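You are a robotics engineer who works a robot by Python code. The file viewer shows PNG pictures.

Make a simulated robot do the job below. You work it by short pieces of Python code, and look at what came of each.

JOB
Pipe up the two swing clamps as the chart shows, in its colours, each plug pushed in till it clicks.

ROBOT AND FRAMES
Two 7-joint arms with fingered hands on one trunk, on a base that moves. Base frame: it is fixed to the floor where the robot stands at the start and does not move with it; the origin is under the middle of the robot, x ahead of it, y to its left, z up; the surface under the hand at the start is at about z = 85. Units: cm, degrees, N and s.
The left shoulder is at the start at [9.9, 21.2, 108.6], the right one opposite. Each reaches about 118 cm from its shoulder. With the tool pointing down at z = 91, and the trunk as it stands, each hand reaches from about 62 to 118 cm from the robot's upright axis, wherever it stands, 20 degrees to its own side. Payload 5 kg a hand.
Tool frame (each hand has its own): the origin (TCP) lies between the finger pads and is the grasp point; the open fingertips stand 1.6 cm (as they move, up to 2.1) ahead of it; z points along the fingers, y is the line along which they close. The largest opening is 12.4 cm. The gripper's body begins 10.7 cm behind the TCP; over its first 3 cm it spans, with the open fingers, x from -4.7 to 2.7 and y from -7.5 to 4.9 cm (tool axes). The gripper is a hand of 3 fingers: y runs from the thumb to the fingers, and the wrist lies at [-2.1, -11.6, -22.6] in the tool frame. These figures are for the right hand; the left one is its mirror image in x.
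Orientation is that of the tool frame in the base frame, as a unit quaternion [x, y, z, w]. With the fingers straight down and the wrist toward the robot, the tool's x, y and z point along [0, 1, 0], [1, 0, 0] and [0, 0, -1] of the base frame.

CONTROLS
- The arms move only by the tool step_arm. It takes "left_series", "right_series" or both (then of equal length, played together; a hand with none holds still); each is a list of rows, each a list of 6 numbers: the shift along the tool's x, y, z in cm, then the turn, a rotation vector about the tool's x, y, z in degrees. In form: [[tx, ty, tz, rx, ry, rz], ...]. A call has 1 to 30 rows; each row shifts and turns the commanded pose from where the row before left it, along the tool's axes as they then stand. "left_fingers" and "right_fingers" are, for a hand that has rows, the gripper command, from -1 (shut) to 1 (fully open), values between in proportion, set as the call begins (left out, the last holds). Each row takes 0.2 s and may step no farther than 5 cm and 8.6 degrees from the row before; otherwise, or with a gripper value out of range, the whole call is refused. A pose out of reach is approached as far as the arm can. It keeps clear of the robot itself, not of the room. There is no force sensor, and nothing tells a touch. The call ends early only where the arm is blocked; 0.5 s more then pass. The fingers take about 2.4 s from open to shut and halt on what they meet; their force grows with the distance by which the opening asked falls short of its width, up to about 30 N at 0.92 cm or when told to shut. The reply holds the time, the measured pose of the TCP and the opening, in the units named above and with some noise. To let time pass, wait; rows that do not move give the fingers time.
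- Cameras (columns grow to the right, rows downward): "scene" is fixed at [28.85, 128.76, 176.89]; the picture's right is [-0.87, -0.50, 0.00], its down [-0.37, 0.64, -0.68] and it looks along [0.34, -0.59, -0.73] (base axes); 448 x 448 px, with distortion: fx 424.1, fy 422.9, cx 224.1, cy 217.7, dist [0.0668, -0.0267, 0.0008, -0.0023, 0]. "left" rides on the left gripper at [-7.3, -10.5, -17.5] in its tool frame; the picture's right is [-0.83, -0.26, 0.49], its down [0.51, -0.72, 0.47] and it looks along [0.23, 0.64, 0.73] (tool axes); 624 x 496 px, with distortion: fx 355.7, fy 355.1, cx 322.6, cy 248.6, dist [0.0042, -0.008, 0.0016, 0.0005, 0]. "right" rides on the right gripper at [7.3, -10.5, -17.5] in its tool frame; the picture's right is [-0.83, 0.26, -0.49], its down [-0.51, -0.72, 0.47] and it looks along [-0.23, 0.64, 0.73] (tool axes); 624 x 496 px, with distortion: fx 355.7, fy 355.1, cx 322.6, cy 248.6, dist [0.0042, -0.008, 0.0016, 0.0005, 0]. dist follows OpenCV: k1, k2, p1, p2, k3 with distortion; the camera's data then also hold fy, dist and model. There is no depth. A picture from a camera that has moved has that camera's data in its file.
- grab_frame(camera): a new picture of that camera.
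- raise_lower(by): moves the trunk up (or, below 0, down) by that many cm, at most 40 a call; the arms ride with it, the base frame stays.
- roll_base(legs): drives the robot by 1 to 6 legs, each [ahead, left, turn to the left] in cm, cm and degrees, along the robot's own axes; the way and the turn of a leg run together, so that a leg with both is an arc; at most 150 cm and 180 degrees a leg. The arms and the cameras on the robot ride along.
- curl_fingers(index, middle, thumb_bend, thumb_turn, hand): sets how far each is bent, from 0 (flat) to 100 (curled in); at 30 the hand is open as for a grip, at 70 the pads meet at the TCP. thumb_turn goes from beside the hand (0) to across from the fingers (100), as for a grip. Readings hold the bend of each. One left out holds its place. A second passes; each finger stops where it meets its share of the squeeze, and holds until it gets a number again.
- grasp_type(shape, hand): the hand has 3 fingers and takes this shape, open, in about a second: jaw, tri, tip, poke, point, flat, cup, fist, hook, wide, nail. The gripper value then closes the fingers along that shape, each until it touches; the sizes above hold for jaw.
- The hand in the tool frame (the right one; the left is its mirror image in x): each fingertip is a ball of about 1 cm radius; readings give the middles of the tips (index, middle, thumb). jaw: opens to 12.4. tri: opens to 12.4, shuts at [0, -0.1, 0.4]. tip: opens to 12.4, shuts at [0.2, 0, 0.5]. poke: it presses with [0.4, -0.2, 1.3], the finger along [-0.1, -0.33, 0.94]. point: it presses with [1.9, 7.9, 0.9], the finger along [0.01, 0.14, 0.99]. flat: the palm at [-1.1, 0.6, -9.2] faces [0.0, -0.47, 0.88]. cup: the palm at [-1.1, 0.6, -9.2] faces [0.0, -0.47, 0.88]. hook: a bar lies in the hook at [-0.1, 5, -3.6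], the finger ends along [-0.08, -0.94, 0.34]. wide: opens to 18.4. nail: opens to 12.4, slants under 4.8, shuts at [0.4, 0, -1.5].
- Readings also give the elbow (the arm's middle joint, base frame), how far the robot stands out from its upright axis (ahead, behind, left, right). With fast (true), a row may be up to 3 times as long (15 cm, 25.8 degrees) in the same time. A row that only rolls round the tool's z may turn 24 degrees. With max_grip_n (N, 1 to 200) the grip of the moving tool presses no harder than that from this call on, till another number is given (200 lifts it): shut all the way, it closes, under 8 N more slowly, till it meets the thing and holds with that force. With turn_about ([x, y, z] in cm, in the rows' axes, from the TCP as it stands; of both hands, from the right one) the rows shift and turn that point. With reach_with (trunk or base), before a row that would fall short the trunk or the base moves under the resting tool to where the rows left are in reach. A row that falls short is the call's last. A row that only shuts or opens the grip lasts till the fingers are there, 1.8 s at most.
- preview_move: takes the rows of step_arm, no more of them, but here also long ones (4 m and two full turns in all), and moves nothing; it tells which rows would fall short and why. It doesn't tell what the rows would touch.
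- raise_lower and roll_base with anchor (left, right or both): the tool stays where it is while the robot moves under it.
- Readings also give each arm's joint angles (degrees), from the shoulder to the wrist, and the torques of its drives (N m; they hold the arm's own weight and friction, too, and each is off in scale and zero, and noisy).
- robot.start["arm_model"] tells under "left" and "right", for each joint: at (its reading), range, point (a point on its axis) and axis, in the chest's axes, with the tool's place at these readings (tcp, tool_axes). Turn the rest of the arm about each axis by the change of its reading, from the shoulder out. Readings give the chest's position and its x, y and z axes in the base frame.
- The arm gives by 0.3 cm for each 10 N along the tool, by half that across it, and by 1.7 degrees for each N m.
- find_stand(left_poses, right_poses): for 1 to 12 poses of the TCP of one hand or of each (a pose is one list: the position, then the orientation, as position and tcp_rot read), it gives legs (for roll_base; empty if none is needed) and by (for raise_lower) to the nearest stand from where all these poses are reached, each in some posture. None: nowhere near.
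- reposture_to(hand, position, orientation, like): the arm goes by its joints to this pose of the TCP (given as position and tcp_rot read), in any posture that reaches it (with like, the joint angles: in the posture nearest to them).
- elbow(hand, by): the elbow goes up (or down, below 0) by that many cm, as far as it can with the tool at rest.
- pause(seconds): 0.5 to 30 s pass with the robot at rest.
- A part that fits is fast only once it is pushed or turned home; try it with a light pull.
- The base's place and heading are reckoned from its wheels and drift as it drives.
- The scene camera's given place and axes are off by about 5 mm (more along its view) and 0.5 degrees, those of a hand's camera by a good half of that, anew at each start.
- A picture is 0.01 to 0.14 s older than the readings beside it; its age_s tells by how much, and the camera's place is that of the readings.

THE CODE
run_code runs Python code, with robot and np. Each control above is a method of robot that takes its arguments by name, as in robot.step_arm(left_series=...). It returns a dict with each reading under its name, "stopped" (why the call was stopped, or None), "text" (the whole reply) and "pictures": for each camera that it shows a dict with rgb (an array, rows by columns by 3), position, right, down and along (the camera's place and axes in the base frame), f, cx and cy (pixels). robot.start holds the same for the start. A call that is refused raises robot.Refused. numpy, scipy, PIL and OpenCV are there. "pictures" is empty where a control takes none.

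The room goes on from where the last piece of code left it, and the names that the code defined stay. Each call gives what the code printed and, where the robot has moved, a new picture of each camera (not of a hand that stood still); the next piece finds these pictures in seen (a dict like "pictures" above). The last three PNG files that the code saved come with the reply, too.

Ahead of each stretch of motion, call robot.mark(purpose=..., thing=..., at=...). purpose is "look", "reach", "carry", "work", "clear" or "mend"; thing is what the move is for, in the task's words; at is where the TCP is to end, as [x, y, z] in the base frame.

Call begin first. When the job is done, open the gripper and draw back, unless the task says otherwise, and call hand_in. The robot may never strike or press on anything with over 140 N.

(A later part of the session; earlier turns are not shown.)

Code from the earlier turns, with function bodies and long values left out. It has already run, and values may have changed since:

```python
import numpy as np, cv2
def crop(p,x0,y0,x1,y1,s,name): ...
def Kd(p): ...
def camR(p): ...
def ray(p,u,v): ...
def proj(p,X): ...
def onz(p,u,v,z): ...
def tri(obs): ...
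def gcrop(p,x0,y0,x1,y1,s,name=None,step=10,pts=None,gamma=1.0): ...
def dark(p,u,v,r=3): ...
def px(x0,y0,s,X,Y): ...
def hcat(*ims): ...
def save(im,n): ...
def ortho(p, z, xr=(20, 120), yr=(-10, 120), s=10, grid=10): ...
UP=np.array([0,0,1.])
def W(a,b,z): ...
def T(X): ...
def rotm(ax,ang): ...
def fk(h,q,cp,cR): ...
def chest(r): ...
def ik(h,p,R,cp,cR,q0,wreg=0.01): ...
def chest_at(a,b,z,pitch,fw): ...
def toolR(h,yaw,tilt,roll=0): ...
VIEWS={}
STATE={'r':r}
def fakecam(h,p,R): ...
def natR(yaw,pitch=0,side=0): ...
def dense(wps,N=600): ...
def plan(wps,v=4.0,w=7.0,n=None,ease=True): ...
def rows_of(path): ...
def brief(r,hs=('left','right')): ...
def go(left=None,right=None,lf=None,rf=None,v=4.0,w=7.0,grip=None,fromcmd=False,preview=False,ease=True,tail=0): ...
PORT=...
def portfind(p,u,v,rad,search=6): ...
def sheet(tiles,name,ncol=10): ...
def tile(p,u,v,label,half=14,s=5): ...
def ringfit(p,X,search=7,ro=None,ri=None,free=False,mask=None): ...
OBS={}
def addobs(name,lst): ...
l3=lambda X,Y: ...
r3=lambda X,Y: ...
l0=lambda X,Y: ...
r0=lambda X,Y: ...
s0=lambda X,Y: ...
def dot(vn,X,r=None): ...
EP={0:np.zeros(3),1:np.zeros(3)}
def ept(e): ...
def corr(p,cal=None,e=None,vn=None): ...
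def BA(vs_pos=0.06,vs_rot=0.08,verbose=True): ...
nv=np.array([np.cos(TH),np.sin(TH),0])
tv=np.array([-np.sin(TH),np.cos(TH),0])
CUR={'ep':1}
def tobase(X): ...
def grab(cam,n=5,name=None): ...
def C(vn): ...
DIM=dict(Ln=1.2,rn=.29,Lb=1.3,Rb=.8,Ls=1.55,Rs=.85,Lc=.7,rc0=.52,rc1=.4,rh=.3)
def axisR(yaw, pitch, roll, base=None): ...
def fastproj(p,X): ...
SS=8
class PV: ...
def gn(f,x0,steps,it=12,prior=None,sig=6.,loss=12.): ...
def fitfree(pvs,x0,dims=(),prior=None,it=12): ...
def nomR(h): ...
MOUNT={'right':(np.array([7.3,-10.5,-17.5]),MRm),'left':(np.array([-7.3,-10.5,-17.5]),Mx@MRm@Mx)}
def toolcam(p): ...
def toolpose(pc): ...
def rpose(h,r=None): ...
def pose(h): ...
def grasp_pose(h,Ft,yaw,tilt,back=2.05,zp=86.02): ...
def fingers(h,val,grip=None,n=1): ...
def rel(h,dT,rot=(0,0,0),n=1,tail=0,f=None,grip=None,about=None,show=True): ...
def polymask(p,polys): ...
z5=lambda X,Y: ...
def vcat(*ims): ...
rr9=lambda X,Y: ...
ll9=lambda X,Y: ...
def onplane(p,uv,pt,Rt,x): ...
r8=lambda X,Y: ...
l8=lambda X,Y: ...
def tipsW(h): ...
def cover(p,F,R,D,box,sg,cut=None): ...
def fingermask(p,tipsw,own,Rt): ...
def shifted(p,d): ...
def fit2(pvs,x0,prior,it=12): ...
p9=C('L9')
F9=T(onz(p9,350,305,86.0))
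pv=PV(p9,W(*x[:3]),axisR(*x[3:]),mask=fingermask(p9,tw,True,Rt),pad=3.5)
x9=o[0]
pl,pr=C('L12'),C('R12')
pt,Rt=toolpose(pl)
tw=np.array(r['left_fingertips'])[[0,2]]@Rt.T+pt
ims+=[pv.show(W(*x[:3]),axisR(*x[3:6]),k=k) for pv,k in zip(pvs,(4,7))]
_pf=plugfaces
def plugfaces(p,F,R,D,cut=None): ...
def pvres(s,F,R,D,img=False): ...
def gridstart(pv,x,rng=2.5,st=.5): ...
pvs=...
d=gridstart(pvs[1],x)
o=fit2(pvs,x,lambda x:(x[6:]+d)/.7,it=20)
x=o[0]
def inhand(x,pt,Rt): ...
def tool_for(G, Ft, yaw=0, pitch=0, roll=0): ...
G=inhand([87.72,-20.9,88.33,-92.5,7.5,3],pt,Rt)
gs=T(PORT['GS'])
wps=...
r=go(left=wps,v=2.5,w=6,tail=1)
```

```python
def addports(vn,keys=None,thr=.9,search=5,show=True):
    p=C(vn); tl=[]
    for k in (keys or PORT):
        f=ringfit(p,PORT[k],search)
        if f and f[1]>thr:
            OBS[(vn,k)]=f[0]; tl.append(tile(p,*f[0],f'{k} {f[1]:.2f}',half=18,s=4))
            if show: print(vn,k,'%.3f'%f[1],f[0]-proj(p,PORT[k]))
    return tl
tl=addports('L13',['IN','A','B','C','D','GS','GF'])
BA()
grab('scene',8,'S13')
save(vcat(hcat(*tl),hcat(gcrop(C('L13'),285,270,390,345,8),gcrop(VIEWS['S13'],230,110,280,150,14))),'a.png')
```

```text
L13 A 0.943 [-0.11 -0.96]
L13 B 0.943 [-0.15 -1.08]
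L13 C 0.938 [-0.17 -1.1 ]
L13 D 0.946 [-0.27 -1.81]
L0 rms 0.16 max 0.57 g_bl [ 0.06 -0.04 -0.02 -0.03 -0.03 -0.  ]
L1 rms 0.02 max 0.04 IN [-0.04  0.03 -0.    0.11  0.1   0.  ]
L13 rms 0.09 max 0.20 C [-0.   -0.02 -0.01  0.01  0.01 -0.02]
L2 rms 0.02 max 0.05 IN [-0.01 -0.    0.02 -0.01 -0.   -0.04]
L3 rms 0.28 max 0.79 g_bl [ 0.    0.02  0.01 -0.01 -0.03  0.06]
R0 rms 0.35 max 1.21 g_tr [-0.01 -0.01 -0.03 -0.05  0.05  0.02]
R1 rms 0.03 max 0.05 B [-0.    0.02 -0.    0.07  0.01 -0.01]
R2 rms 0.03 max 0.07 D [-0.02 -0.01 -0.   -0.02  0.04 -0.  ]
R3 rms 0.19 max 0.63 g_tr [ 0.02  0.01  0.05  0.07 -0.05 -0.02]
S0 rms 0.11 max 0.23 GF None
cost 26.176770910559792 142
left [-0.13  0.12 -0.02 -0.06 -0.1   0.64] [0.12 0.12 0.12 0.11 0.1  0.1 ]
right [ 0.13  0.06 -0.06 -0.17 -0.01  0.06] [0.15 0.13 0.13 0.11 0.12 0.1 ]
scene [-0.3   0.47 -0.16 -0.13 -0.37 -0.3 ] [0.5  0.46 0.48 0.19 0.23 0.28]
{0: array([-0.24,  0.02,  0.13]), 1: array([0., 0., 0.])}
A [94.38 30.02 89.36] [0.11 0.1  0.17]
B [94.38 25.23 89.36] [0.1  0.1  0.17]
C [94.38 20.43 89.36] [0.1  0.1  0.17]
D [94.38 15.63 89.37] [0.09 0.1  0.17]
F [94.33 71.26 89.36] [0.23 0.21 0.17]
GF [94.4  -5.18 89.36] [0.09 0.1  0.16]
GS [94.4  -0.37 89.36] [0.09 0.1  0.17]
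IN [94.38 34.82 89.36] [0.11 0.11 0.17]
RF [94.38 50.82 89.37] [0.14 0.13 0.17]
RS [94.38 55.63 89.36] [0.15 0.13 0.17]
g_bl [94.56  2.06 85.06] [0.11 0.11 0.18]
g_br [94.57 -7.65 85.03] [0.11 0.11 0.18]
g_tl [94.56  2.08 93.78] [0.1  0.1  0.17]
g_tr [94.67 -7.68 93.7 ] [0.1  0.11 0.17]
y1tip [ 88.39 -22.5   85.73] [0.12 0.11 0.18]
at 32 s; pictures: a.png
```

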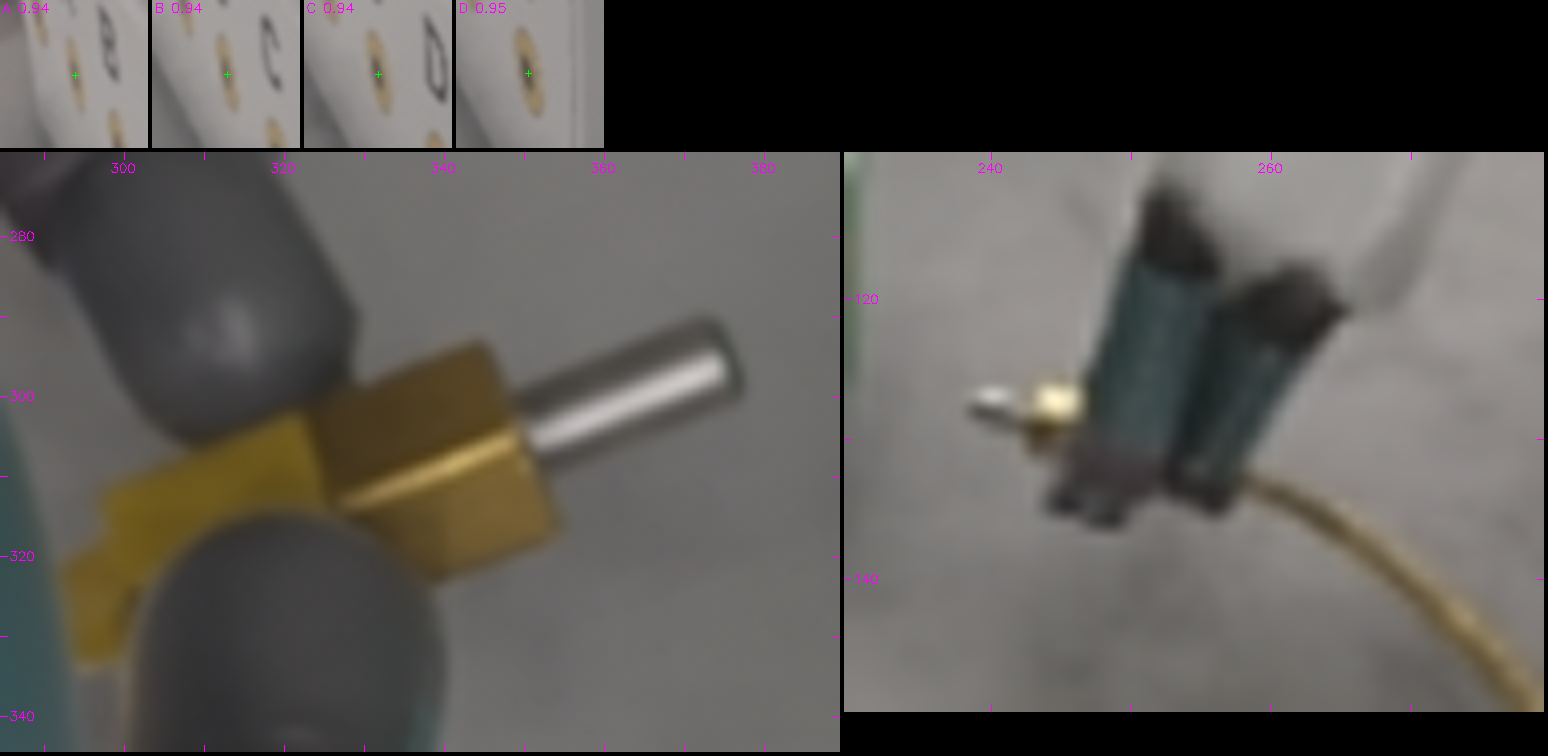

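```python
def addports(vn,keys=None,thr=.9,search=5,show=True):
    p=C(vn); tl=[]
    for k in (keys or PORT):
        ro=.98 if k in('IN','A','B','C','D') else .91
        f=ringfit(p,PORT[k],search,ro=ro,ri=.34)
        if f and f[1]>thr:
            OBS[(vn,k)]=f[0]; tl.append(tile(p,*f[0],f'{k} {f[1]:.2f}',half=18,s=4))
        if show and f: print(vn,k,'%.3f'%f[1],f[0]-proj(p,PORT[k]))
    return tl
tl=addports('L13',['GS','GF'],thr=.8)+addports('R13',['GS','GF'],thr=.8,search=2)
print([ringfit(C('L13'),PORT[k],3,free=True) for k in ['GS','GF']])
save(vcat(hcat(*tl),gcrop(C('L13'),430,250,540,385,6)),'a.png')
```

```text
L13 GS 0.887 [ 0.13 -0.34]
L13 GF 0.850 [0.81 0.39]
R13 GS 0.970 [-0.15 -0.19]
R13 GF 0.963 [-0.11 -0.29]
[(array([457.84, 276.62]), np.float64(0.9064292422461072), array([0.91, 0.91, 0.38])), (array([503.23, 353.26]), np.float64(0.8908054199424154), array([0.98, 0.91, 0.39]))]
at 32 s; pictures: a.png
```

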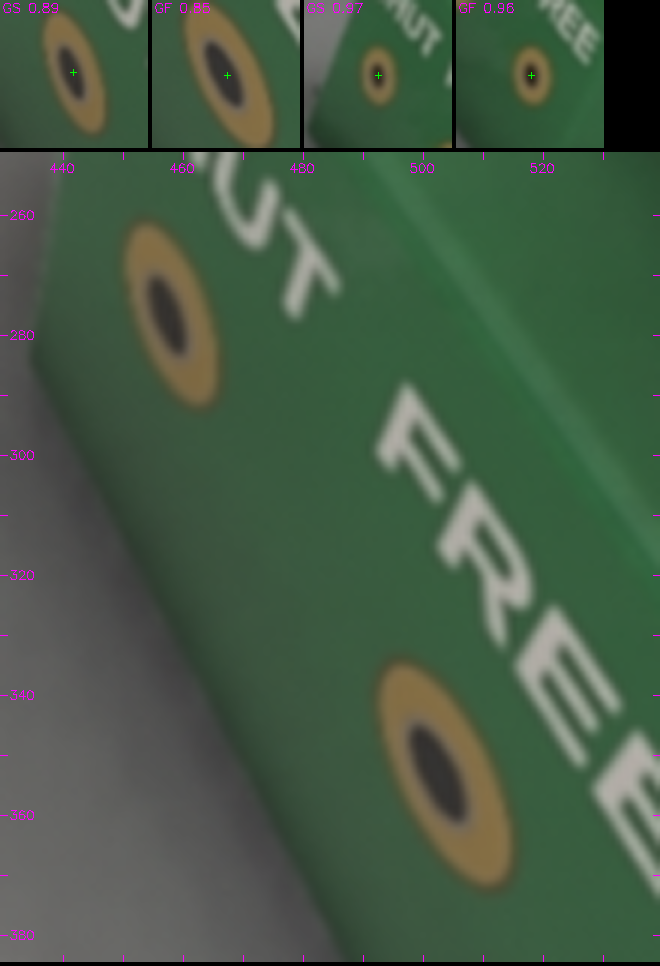

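```python
for k in ['GS','GF']: OBS[('L13',k)]=ringfit(C('L13'),PORT[k],3,free=True)[0]
BA(verbose=False)
import inspect
def plugfaces(p,F,R,D,cut=None):
    ax=R[:,0]; o=p['position']
    v=o-F; v=v-(v@ax)*ax; v/=np.linalg.norm(v); Rv=np.array([ax,v,np.cross(ax,v)]).T
    Ln=D['Ln'] if cut is None else max(min(D['Ln'],cut),.1); s1=-D['Lb']; s2=s1-D['Ls']; s3=s2-D['Lc']
    hexa=np.radians(np.ravel([[60*j-3.5,60*j+3.5] for j in range(6)])); k6=np.cos(np.radians(30))/np.cos(np.radians(26.5))
    cyl=np.radians([-90,-50,-30,-12,12,30,50,90,130,180,230]); sym=[0,1,2,3,4,5,0,0,0,0,0]
    ch=0.1 if cut is None or cut>=D['Ln'] else 0.0
    parts=[(0,Ln-ch,D['rn'],D['rn'],cyl,Rv,sym),(s1,0,D['Rb']*k6,D['Rb']*k6,hexa,R,range(12)),(s2,s1,D['Rs']*k6,D['Rs']*k6,hexa,R,range(12)),(s3,s2,D['rc1'],D['rc0'],cyl,Rv,range(11)),(s3-1.2,s3,D['rh'],D['rh'],cyl,Rv,range(11))]
    if ch: parts.append((Ln-ch,Ln,D['rn'],D['rn']-.06,cyl,Rv,[-70]*11))
    so=(o-F)@ax; order=sorted(range(len(parts)),key=lambda i:-max(parts[i][0]-so,so-parts[i][1]))
    out=[]
    for i in order:
        a,b,ra,rb,an,Q,lb=parts[i]; n=len(an); e=np.outer(np.cos(an),Q[:,1])+np.outer(np.sin(an),Q[:,2])
        A=F+a*ax+ra*e; B=F+b*ax+rb*e; uA=fastproj(p,A); uB=fastproj(p,B)
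        vis=(np.cross(np.roll(A,-1,0)-A,B-A)*(o-A)).sum(1)>0
        for j in range(n):
            k=(j+1)%n
            if vis[j]: out.append((1+i*14+lb[j],np.array([uA[j],uA[k],uB[k],uB[j]])))
        if so<a and i in(1,2): out.append((1+i*14+12,uA))
        if so>b and i in(1,2,5): out.append((1+i*14+13,uB))
    return out
def pvres(s,F,R,D,img=False):
    c=cover(s.p,F,R,D,s.box,s.sg,s.cut); ls=list(c); A=np.array([x[s.m] for x in c.values()]).T
    B=np.c_[A,s.bg*(1-A.sum(1))[:,None]]; mu=s.y.mean(0); n=B.shape[1]
    Q=[];t=[]
    def eq(w,d,val=None):
        if all(l in ls for l in d):
            q=np.zeros(n)
            for l,k in d.items(): q[ls.index(l)]=k*w
            Q.append(q); t.append(np.zeros(3) if val is None else w*(np.array(val)-mu))
    eq(2.,{1:1},(72,70,66))
    for j in range(2,7): eq(.4,{j:1},(135,132,128))
    for j in range(2,6): eq(.3,{j:1,j+1:-1})
    for b in (15,29):
        for j in range(0,12,2):
            nb=[l for l in (b+(j+1)%12,b+(j-1)%12) if l in ls]
            if nb: eq(.5 if (b==15 and len(nb)==2) else 2.,{b+j:1,**{l:-1/len(nb) for l in nb}})
        for j in range(1,12,2): eq(.25,{b+j:1,b+(j+2)%12:-1}); eq(.4,{b+j:1,b+12:-1}); eq(.3,{b+j:1,b+13:-1})
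    for b in (43,57):
        for j in range(10): eq(1.,{b+j:1,b+j+1:-1})
    Q=np.array(Q);t=np.array(t)
    co=np.linalg.solve(B.T@B+Q.T@Q+.02*np.eye(n),B.T@(s.y-mu)+Q.T@t); e=B@co+mu-s.y
    if img:
        x0,y0,w,h=s.box; a=s.p['rgb'][y0:y0+h,x0:x0+w].copy(); b=a//2; b[s.m]=np.clip(e+s.y,0,255); return a,b
    M=np.array([[.5,.2,.1],[.6,-.0,-.2],[.3,-.3,.1]])
    return np.r_[(e@M).ravel(),np.sqrt(((Q@co-t)**2).sum()/16+1e-9)*np.ones(16)*.6]
PV.res=pvres
pl=C('L13'); pt,Rt=toolpose(pl); tw=np.array(r['left_fingertips'])[[0,2]]@Rt.T+pt; print(T(tw),T(PORT['GS']))
def tiprel(x,tw): return (tw-W(*x[:3]))@axisR(x[3],x[4],0)
ims=[]
for pit in [0,5,10,15,20]:
    x=np.array([*T(onz(pl,351,306,89.5+.03*pit)),7-.55*pit,pit,3])
    pv=PV(pl,W(*x[:3]),axisR(*x[3:]),mask=fingermask(pl,tw,True,Rt),pad=3.5)
    o=fitfree([pv],x,prior=lambda x:np.array([(x[4]-pit)/.05,(tiprel(x,tw)[:,1].mean()+.07)/.004])); x=o[0]
    print(pit,o[0],'rms %.2f'%o[3],tiprel(x,tw).ravel())
    ax=axisR(*x[3:])[:,0]; pts=[W(*x[:3])+s*ax for s in (1.5,0,-1.4,-3,-5)]
    ims.append(hcat(pv.show(W(*x[:3]),axisR(*x[3:6]),k=3),gcrop(VIEWS['S13'],234,120,266,138,11,pts=proj(corr(VIEWS['S13']),pts)),gcrop(C('R13'),132,88,168,112,8,pts=proj(C('R13'),pts))))
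save(vcat(*ims),'a.png')
```

```text
[[86.22  0.82 90.01]
 [85.9  -1.93 90.08]] [94.41 -0.41 89.43]
0 [87.97 -0.24 89.29  7.11  0.08 -0.94] rms 6.58 [-1.61  1.28  0.73 -2.26 -1.41  0.79]
5 [87.98 -0.36 89.49  4.32  5.13 -0.67] rms 5.86 [-1.62  1.31  0.68 -2.13 -1.41  0.78]
10 [88.   -0.41 89.58  2.04  9.97 -1.11] rms 5.54 [-1.63  1.3   0.73 -2.03 -1.44  0.86]
15 [88.01 -0.52 89.78 -1.11 15.03 -0.06] rms 5.36 [-1.69  1.31  0.69 -1.93 -1.44  0.82]
20 [88.03 -0.61 89.94 -4.04 19.92  0.45] rms 5.46 [-1.77  1.31  0.72 -1.86 -1.46  0.82]
at 32 s; pictures: a.png
```

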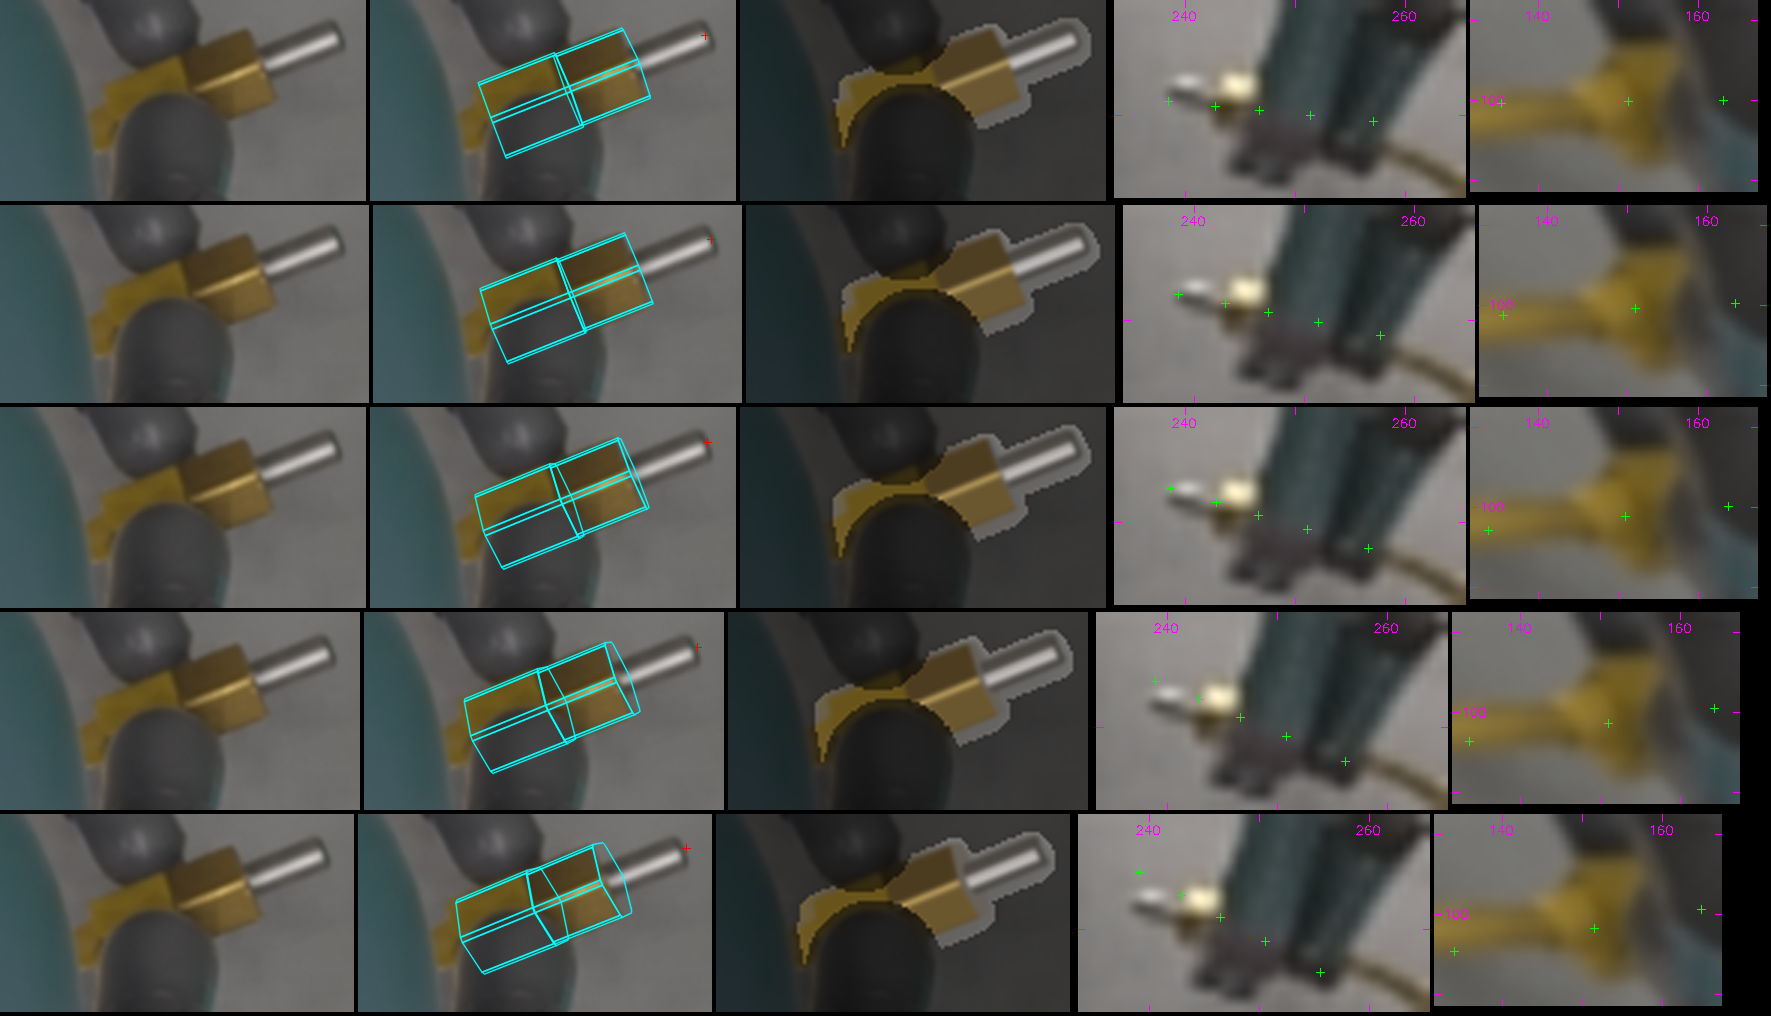

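```python
def wchest():
    cp,cR=chest(STATE['r']); Re,te=ept(EP[CUR['ep']]); return Re@cp+te,Re@cR
def ikrep(h,p,R,q0=None,name='',ch=None):
    q,e,mg,pts=ik(h,p,R,*(ch or wchest()),np.array(q0 if q0 is not None else STATE['r'][h+'_joint angles'],float))
    print(name,np.round(q),'err %.1f marg %.0f'%(e,mg),'elbow',np.round(T(pts[3])),'wrist',np.round(T(pts[5]))); return q
for yaw,pit in [(60,15),(75,15),(75,25),(90,15),(90,25),(105,20)]:
    R=natR(yaw,pit); cam=W(82,-38,110); p=cam-R@MOUNT['right'][0]; c=fakecam('right',p,R)
    print(yaw,pit,'tcp',T(p),'uv',proj(c,PORT['GS']),end=' '); ikrep('right',p,R)
G=inhand([87.98,-.365,89.5,4,5.5,-.7],pt,Rt); gs=T(PORT['GS'])
p,R=tool_for(G,(gs[0]-2.2,gs[1],gs[2])); print(T(p),T(R[:,2])); ikrep('left',p,R)
p,R=tool_for(G,(gs[0],gs[1],gs[2])); ikrep('left',p,R)
go(left=[(p,R)],v=1.5,preview=True)
```

```text
60 15 tcp [ 95.66 -28.94  95.81] uv [209.1  133.74]  [ 74.  31. -56.  57. 100. -54. -55.] err 0.0 marg 54 elbow [ 46. -56. 116.] wrist [ 89. -45. 115.]
75 15 tcp [ 92.85 -25.72  95.81] uv [287.42 180.45]  [ 79.  30. -66.  54. 115. -61. -70.] err 0.0 marg 49 elbow [ 48. -54. 119.] wrist [ 91. -43. 115.]
75 25 tcp [ 93.43 -23.55  98.58] uv [254.42 234.27]  [ 74.  27. -53.  54. 114. -63. -73.] err 0.0 marg 50 elbow [ 47. -53. 116.] wrist [ 90. -43. 114.]
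90 15 tcp [ 89.3  -23.33  95.81] uv [353.63 231.62]  [ 77.  25. -58.  51. 110. -75. -79.] err 0.0 marg 40 elbow [ 49. -51. 117.] wrist [ 91. -40. 115.]
90 25 tcp [ 89.3  -21.09  98.58] uv [322.45 282.61]  [ 75.  25. -55.  51. 117. -75. -82.] err 0.0 marg 40 elbow [ 48. -51. 116.] wrist [ 91. -41. 114.]
105 20 tcp [ 84.95 -20.8   97.15] uv [399.63 315.64]  [ 78.  24. -60.  50. 117. -85. -89.] err 0.0 marg 30 elbow [ 49. -50. 117.] wrist [ 92. -38. 114.]
[90.3  -0.15 88.63] [ 0.29 -0.   -0.96]
 [  52.   -5.  -19.   69.  -33. -102.  105.] err 0.0 marg 13 elbow [ 41.   4. 100.] wrist [ 81. -12. 110.]
 [  55.   -3.  -22.   64.  -29. -101.  108.] err 0.0 marg 14 elbow [ 43.   5. 102.] wrist [ 84. -12. 110.]
7 rows every row is in reach
left fingertips at the last pose, as now bent (base frame): [[89.8, 22.9, 90.0], [86.7, 20.7, 94.9], [90.1, 20.1, 90.1]]
at 32 s; pictures: scene
```

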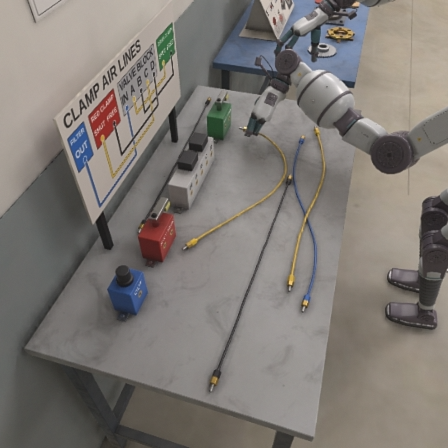

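```python
robot.mark(purpose='look',thing='yellow plug in front of SHUT of the green clamp',at=tobase(W(94,-26,95.5)))
r=robot.grasp_type(shape='nail',hand='right'); STATE['r']=r
Ro=natR(70,20); po=W(82,-38,108.5)-Ro@MOUNT['right'][0]; print(T(po))
robot.mark(purpose='carry',thing='yellow plug to SHUT of the green clamp',at=tobase(tool_for(G,(gs[0]-2.3,gs[1],gs[2]))[0]))
r=go(left=[tool_for(G,(gs[0]-2.3,gs[1],gs[2]))],right=[(po,Ro)],rf=-0.55,v=2.5,w=5,tail=2); brief(r)
grab('left',6,'L14'); grab('right',6,'R14'); grab('scene',8,'S14')
uv=proj(C('R14'),PORT['GS'])
save(hcat(gcrop(C('L14'),285,260,425,370,6),gcrop(C('R14'),uv[0]-55,uv[1]-40,uv[0]+35,uv[1]+40,8)),'a.png')
```

```text
[ 94.28 -25.6   95.65]
left 13 rows; off [ 0.1   0.05 -0.17] [ 0.16  0.14 -0.16]
right 13 rows; off [ 0.21  0.06 -0.03] [ 0.4  -0.15  0.05]
t 36.1 stopped None base [7.98, -10.22, 13.0]
  left T [90.21 -0.17 88.41] w 0.53 tips [[-0.7, 1.05, -1.33], [1.3, -0.25, -7.09], [-0.3, -1.68, -1.56]] q [55.3, 2.5, -31.7, 68.8, -18.7, -105.8, 113.2] elb [ 43.   9. 102.]
  right T [ 94.45 -25.62  95.45] w 2.75 tips [[0.42, 2.35, -1.35], [-1.28, -0.37, -5.7], [0.32, -2.45, -1.56]] q [74.7, 28.1, -57.4, 52.3, 111.8, -58.6, -70.0] elb [ 47. -54. 116.]
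at 36 s; pictures: scene, right, left, a.png
```

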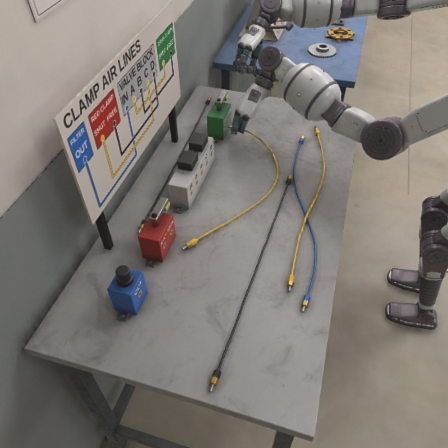

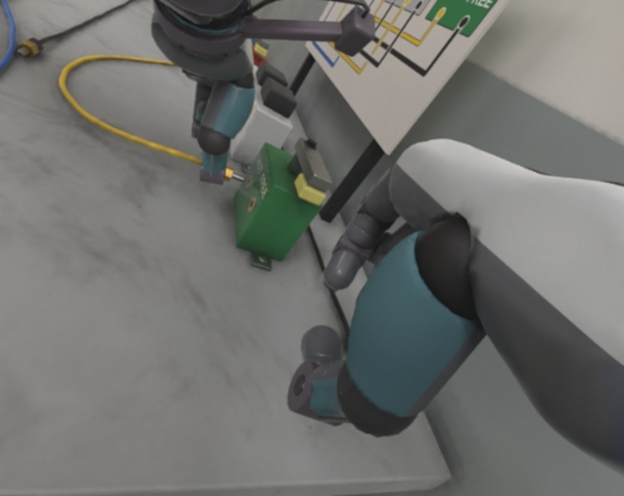

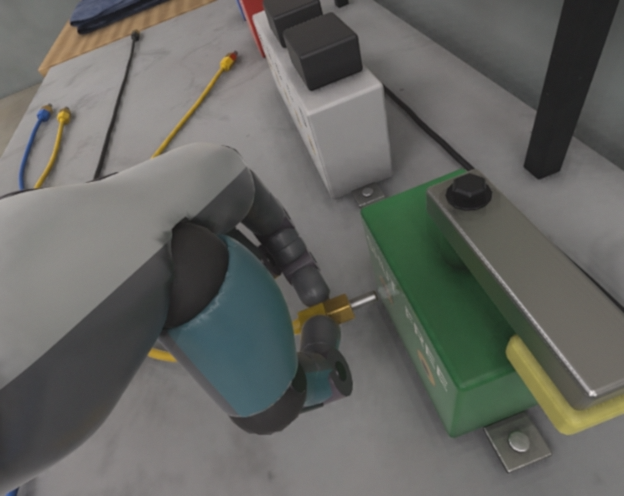

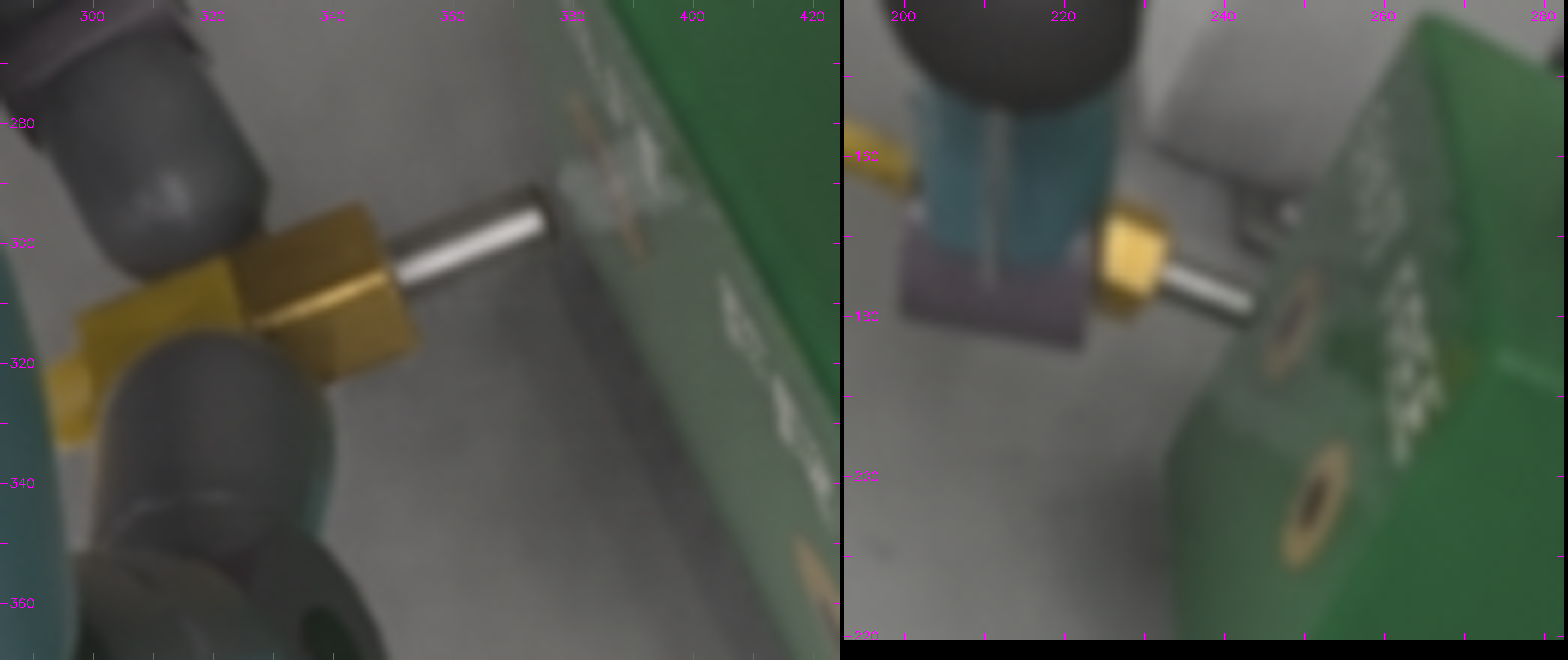

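```python
def localcam(vn,keys,thr=.7,search=3,show=True):
    p=C(vn); ds=[];ws=[]
    for k in keys:
        f=ringfit(p,PORT[k],search,ro=.98 if k in('IN','A','B','C','D') else .91,ri=.36)
        if f:
            d=f[0]-proj(p,PORT[k])
            if show: print(' ',vn,k,'%.2f'%f[1],d)
            if f[1]>thr: ds.append(d); ws.append(1/(1.02-f[1]))
    return shifted(p,np.average(ds,0,ws)) if ds else p
pr=localcam('R14',['GS','GF']); pl=localcam('L14',['GS','GF'],thr=2)
pt,Rt=toolpose(C('L14')); tw=np.array(r['left_fingertips'])[[0,2]]@Rt.T+pt
def guess(G,pt,Rt):
    R=np.array([nv,tv,UP])@Rt@G['R']; yaw=np.degrees(np.arctan2(R[1,0],R[0,0])); pit=np.degrees(np.arcsin(R[2,0])); roll=np.degrees(np.arctan2(R[2,1],R[2,2]))
    return np.array([*T(pt+Rt@G['f']),yaw,pit,roll])
x=guess(G,pt,Rt); print('pred',x)
mr=polymask(pr,[[(150,100),(231,100),(229,160),(224,167),(223,190),(150,190)]])
pvs=[PV(pl,W(*x[:3]),axisR(*x[3:]),mask=fingermask(pl,tw,True,Rt),pad=3.5),PV(pr,W(*x[:3]),axisR(*x[3:]),mask=mr,pad=2.5,smin=-2)]
print(gridstart(pvs[1],x))
o=fit2(pvs,x,lambda x:x[6:]/.05,it=20); x=o[0]; print(o,tiprel(x,tw).ravel())
def tipoff(x,k): return T(W(*x[:3])+DIM['Ln']*axisR(*x[3:6])[:,0]-PORT[k])
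print('tip - port',tipoff(x,'GS'))
ax=axisR(*x[3:6])[:,0]; pts=[W(*x[:3])+s*ax for s in (1.5,0,-1.4,-3,-4,-5)]+[PORT['GS']-s*nv for s in (0,.8,2.3)]
save(vcat(*[pv.show(W(*x[:3]),axisR(*x[3:6]),k=k) for pv,k in zip(pvs,(4,7))],hcat(gcrop(pl,340,265,410,325,9,pts=proj(pl,pts),gamma=.7),gcrop(pr,185,145,265,205,9,pts=proj(pr,pts),gamma=.7))),'a.png')
```

```text
R14 GF 0.80 [ 0.16 -1.14]
  L14 GF 0.71 [-0.45  0.3 ]
pred [92.21 -0.37 89.25 -0.16 -0.1  -0.36]
[0. 0.]
(array([92.23, -0.35, 89.24, -2.74,  5.06, -0.09, -0.  ,  0.04]), np.float64(648.1601013718789), array([0.  , 0.01, 0.02, 0.28, 0.36, 0.53, 0.05, 0.05]), np.float64(6.189911130415071)) [-1.63  1.22  0.84 -1.99 -1.52  0.97]
tip - port [-0.67 -0.02 -0.05]
at 36 s; pictures: a.png
```

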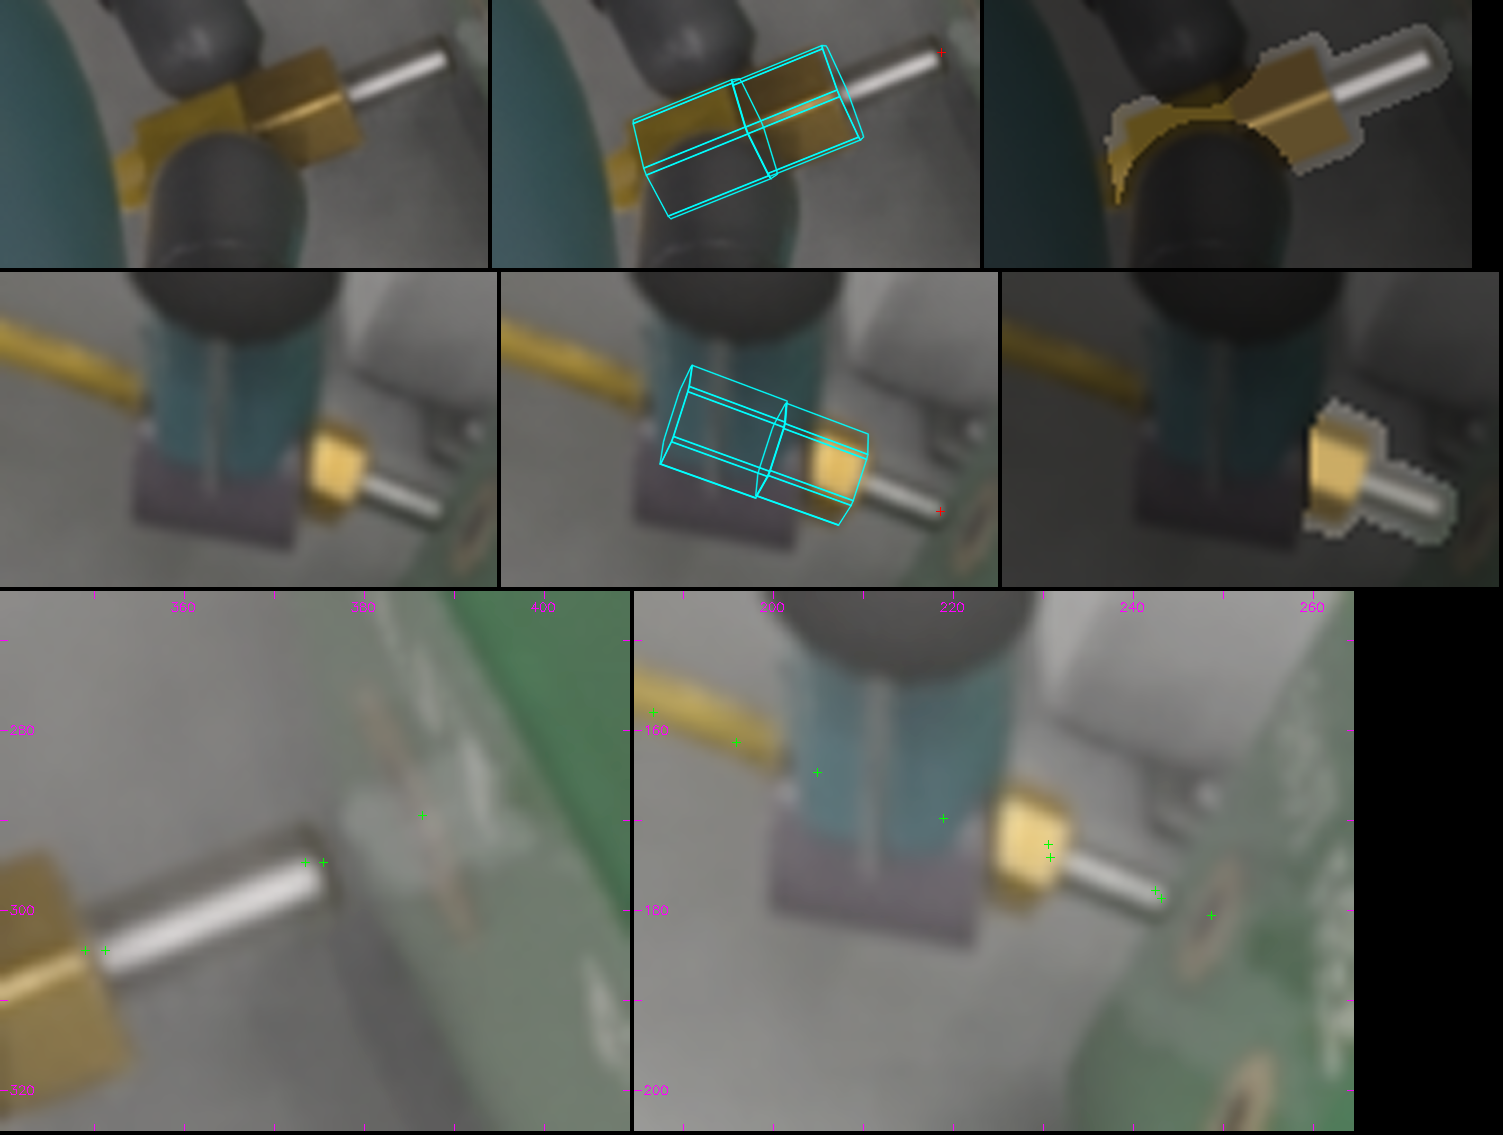

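```python
G=inhand([92.23,-.36,89.27,-1.3,2.8,0],pt,Rt); print(tipoff(guess(G,pt,Rt),'GS'))
robot.mark(purpose='work',thing='push the yellow plug into SHUT of the green clamp',at=tobase(tool_for(G,gs)[0]))
r=go(left=[tool_for(G,(gs[0]-1.72,gs[1],gs[2]))],v=.4,w=1.5,ease=False,tail=2)
x=guess(G,*pose('left')); print(x,tipoff(x,'GS'))
def look2(h,k,tag,names=None):
    o='right' if h=='left' else 'left'
    a=corr(grab(h,6,h[0].upper()+tag)); b=corr(grab(o,6,o[0].upper()+tag))
    ua=proj(a,PORT[k]); ub=proj(b,PORT[k]); sg=1 if h=='left' else -1
    ca=(340 if h=='left' else 305)
    return hcat(gcrop(a,ca-60,265,ca+60,350,6,gamma=.75),gcrop(b,ub[0]-40-20*sg,ub[1]-35,ub[0]+40-20*sg,ub[1]+29,8,gamma=.75))
save(look2('left','GS','15'),'a.png')
```

```text
[-0.66  0.01 -0.08]
left 5 rows; off [ 0.04 -0.15  0.07] [ 0.03 -0.09  0.11]
[92.73 -0.55 89.5   0.11  0.09 -0.18] [-0.16 -0.14  0.07]
at 37 s; pictures: scene, left, a.png
```

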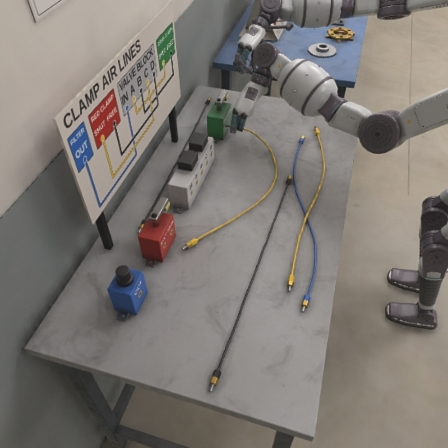

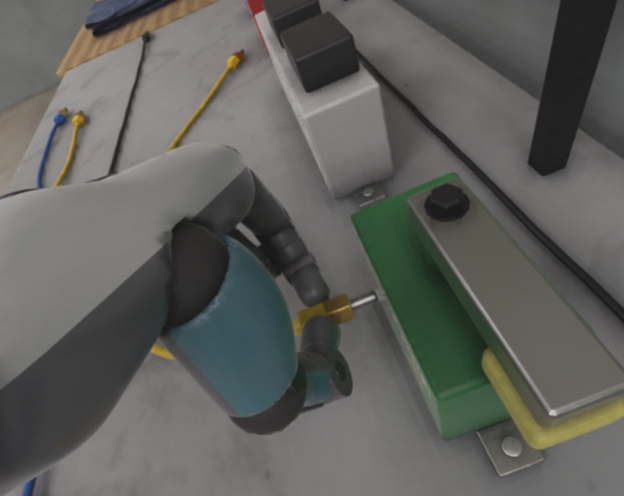

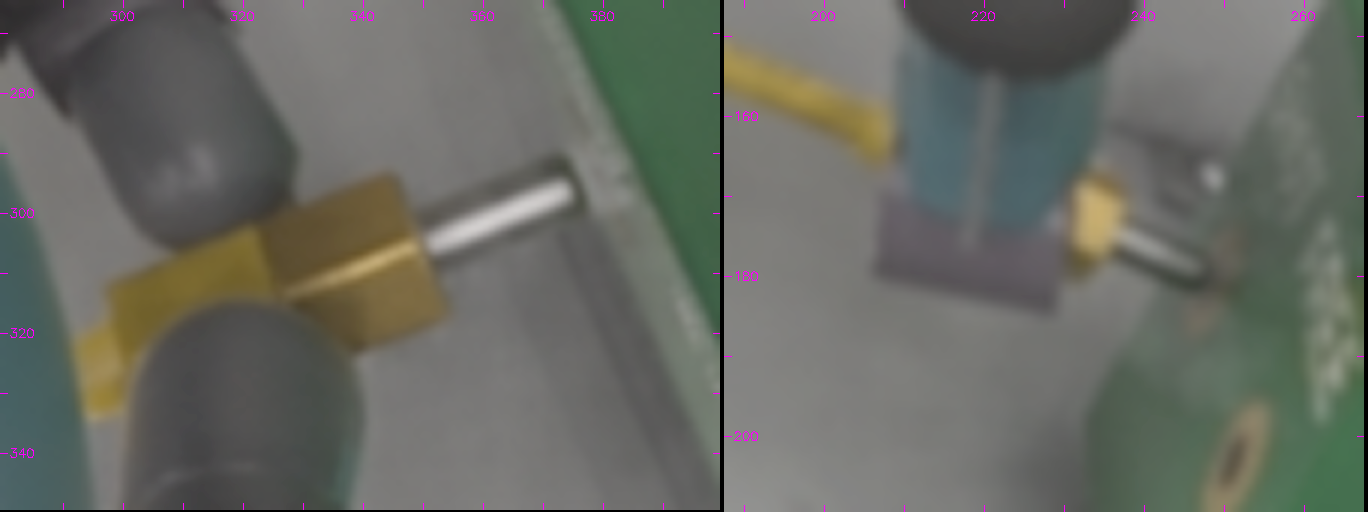

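```python
def off(h,k): return tipoff(guess(G,*pose(h)),k)
e=off('left','GS'); print(e)
r=rel('left',(0,-e[1],-e[2]),tail=2); print(off('left','GS'))
```

```text
[-0.16 -0.14  0.07]
t 38.0 None moved [ 0.06  0.23 -0.04] turn [ 0.03 -0.03 -0.16] now [90.81 -0.11 88.74] w 0.5 tips [-0.7, 1.05, -1.33] [-0.3, -1.68, -1.56]
[-0.11  0.08  0.04]
at 38 s; pictures: scene
```

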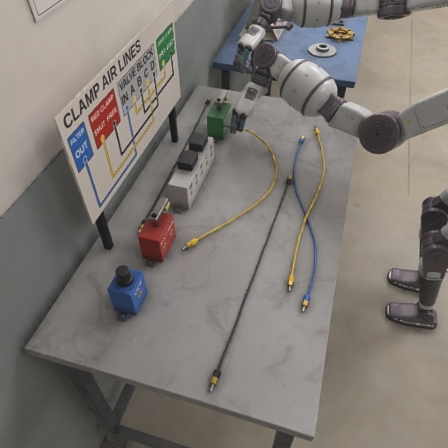

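```python
r=rel('left',(.7,-.07,-.03),n=4,tail=2); print(off('left','GS'),r['left_joint torques'])
save(look2('left','GS','16'),'a.png')
```

```text
t 39.7 None moved [ 0.44 -0.09  0.  ] turn [-0.04  0.04  0.07] now [91.25 -0.2  88.75] w 0.49 tips [-0.7, 1.05, -1.33] [-0.3, -1.68, -1.56]
[ 0.33 -0.    0.04] [43.96, -4.99, 2.77, 15.05, -1.63, 0.82, 0.29]
at 40 s; pictures: scene, left, a.png
```

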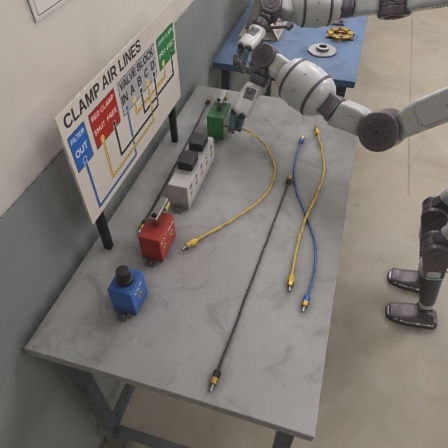

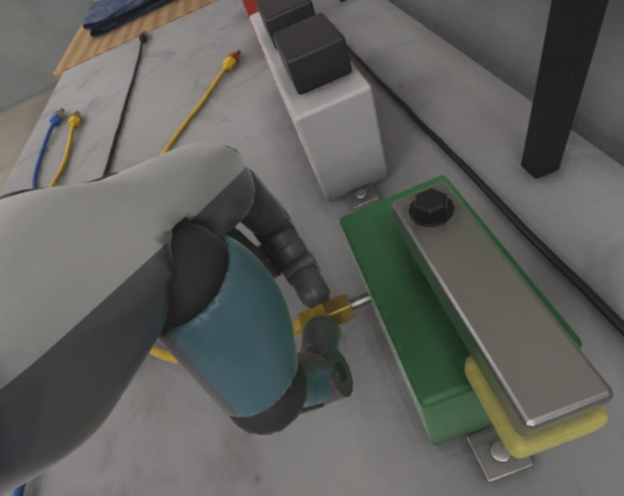

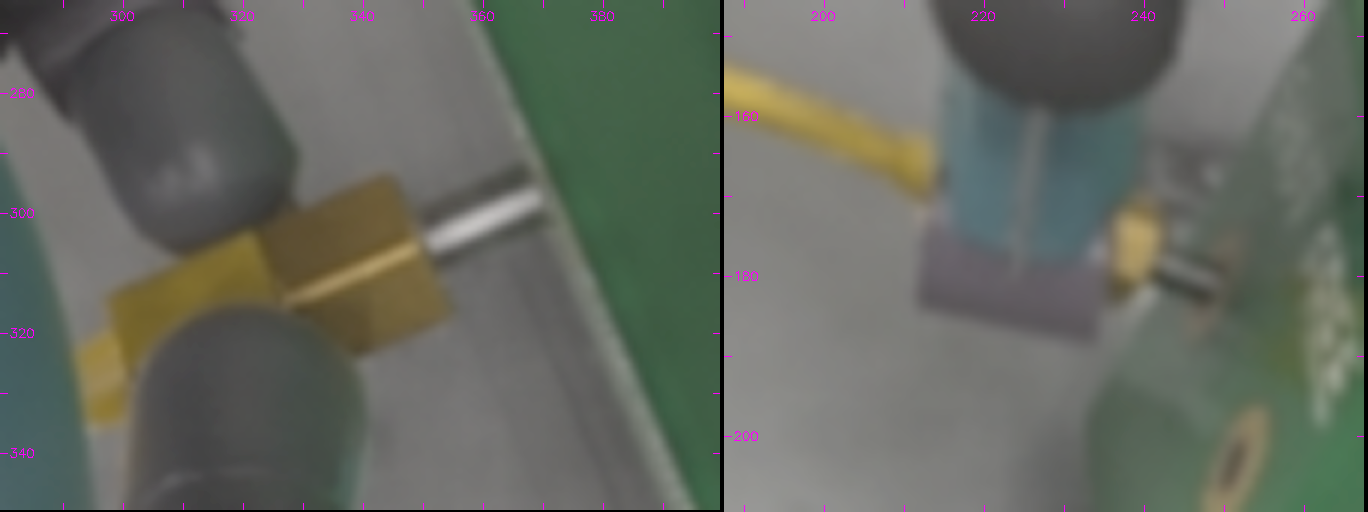

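```python
r=rel('left',(.7,0,0),n=4,tail=2); print(off('left','GS'),r['left_joint torques'])
save(look2('left','GS','17'),'a.png')
```

```text
t 41.1 None moved [ 0.62 -0.   -0.11] turn [-0.01  0.04  0.06] now [91.87 -0.2  88.64] w 0.49 tips [-0.7, 1.05, -1.33] [-0.21, -1.73, -1.57]
[ 0.96  0.   -0.07] [44.22, -3.76, 3.16, 16.16, -1.87, 1.49, 0.39]
at 41 s; pictures: scene, left, a.png
```

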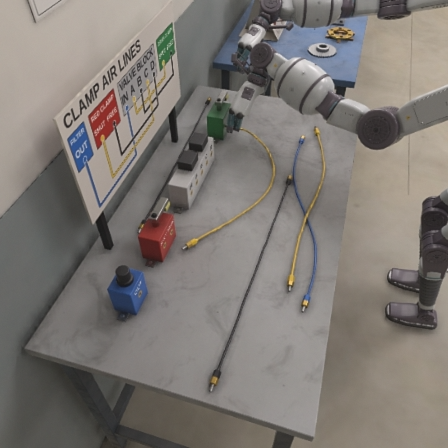

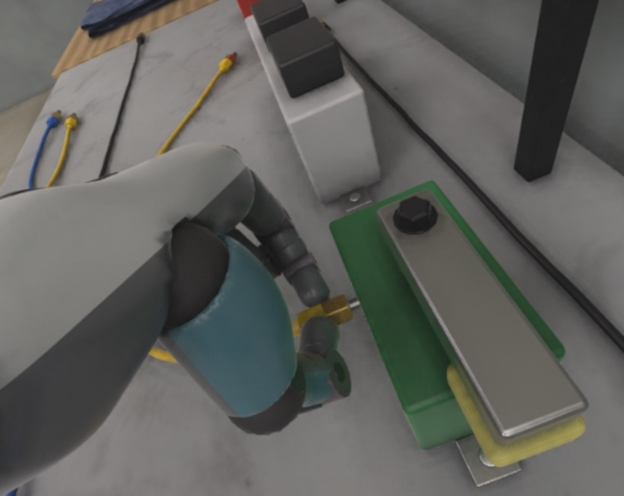

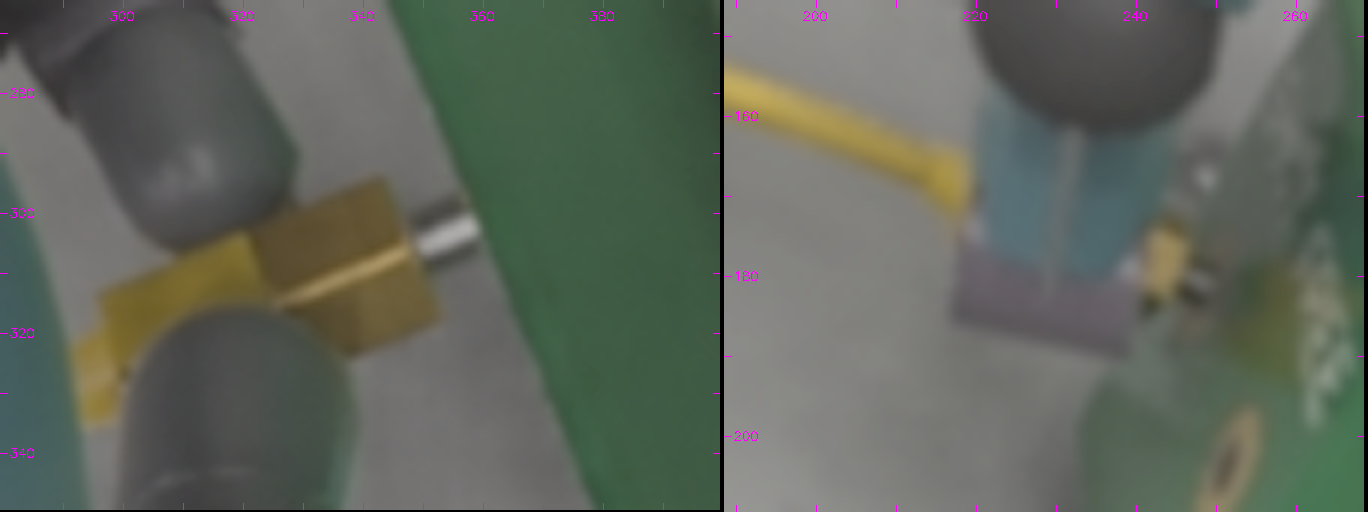

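```python
r=rel('left',(.8,0,0.05),n=4,tail=2,f=-1,grip=25); print(off('left','GS'),r['left_joint torques'])
save(look2('left','GS','18'),'a.png')
```

```text
t 42.6 None moved [ 0.73 -0.06  0.13] turn [ 0.1  -0.04 -0.07] now [92.61 -0.25 88.76] w 0.42 tips [-0.7, 1.05, -1.33] [0.05, -1.64, -1.59]
[ 1.69 -0.06  0.06] [48.13, -4.16, 4.86, 16.11, -2.43, 2.93, 0.67]
at 43 s; pictures: scene, left, a.png
```

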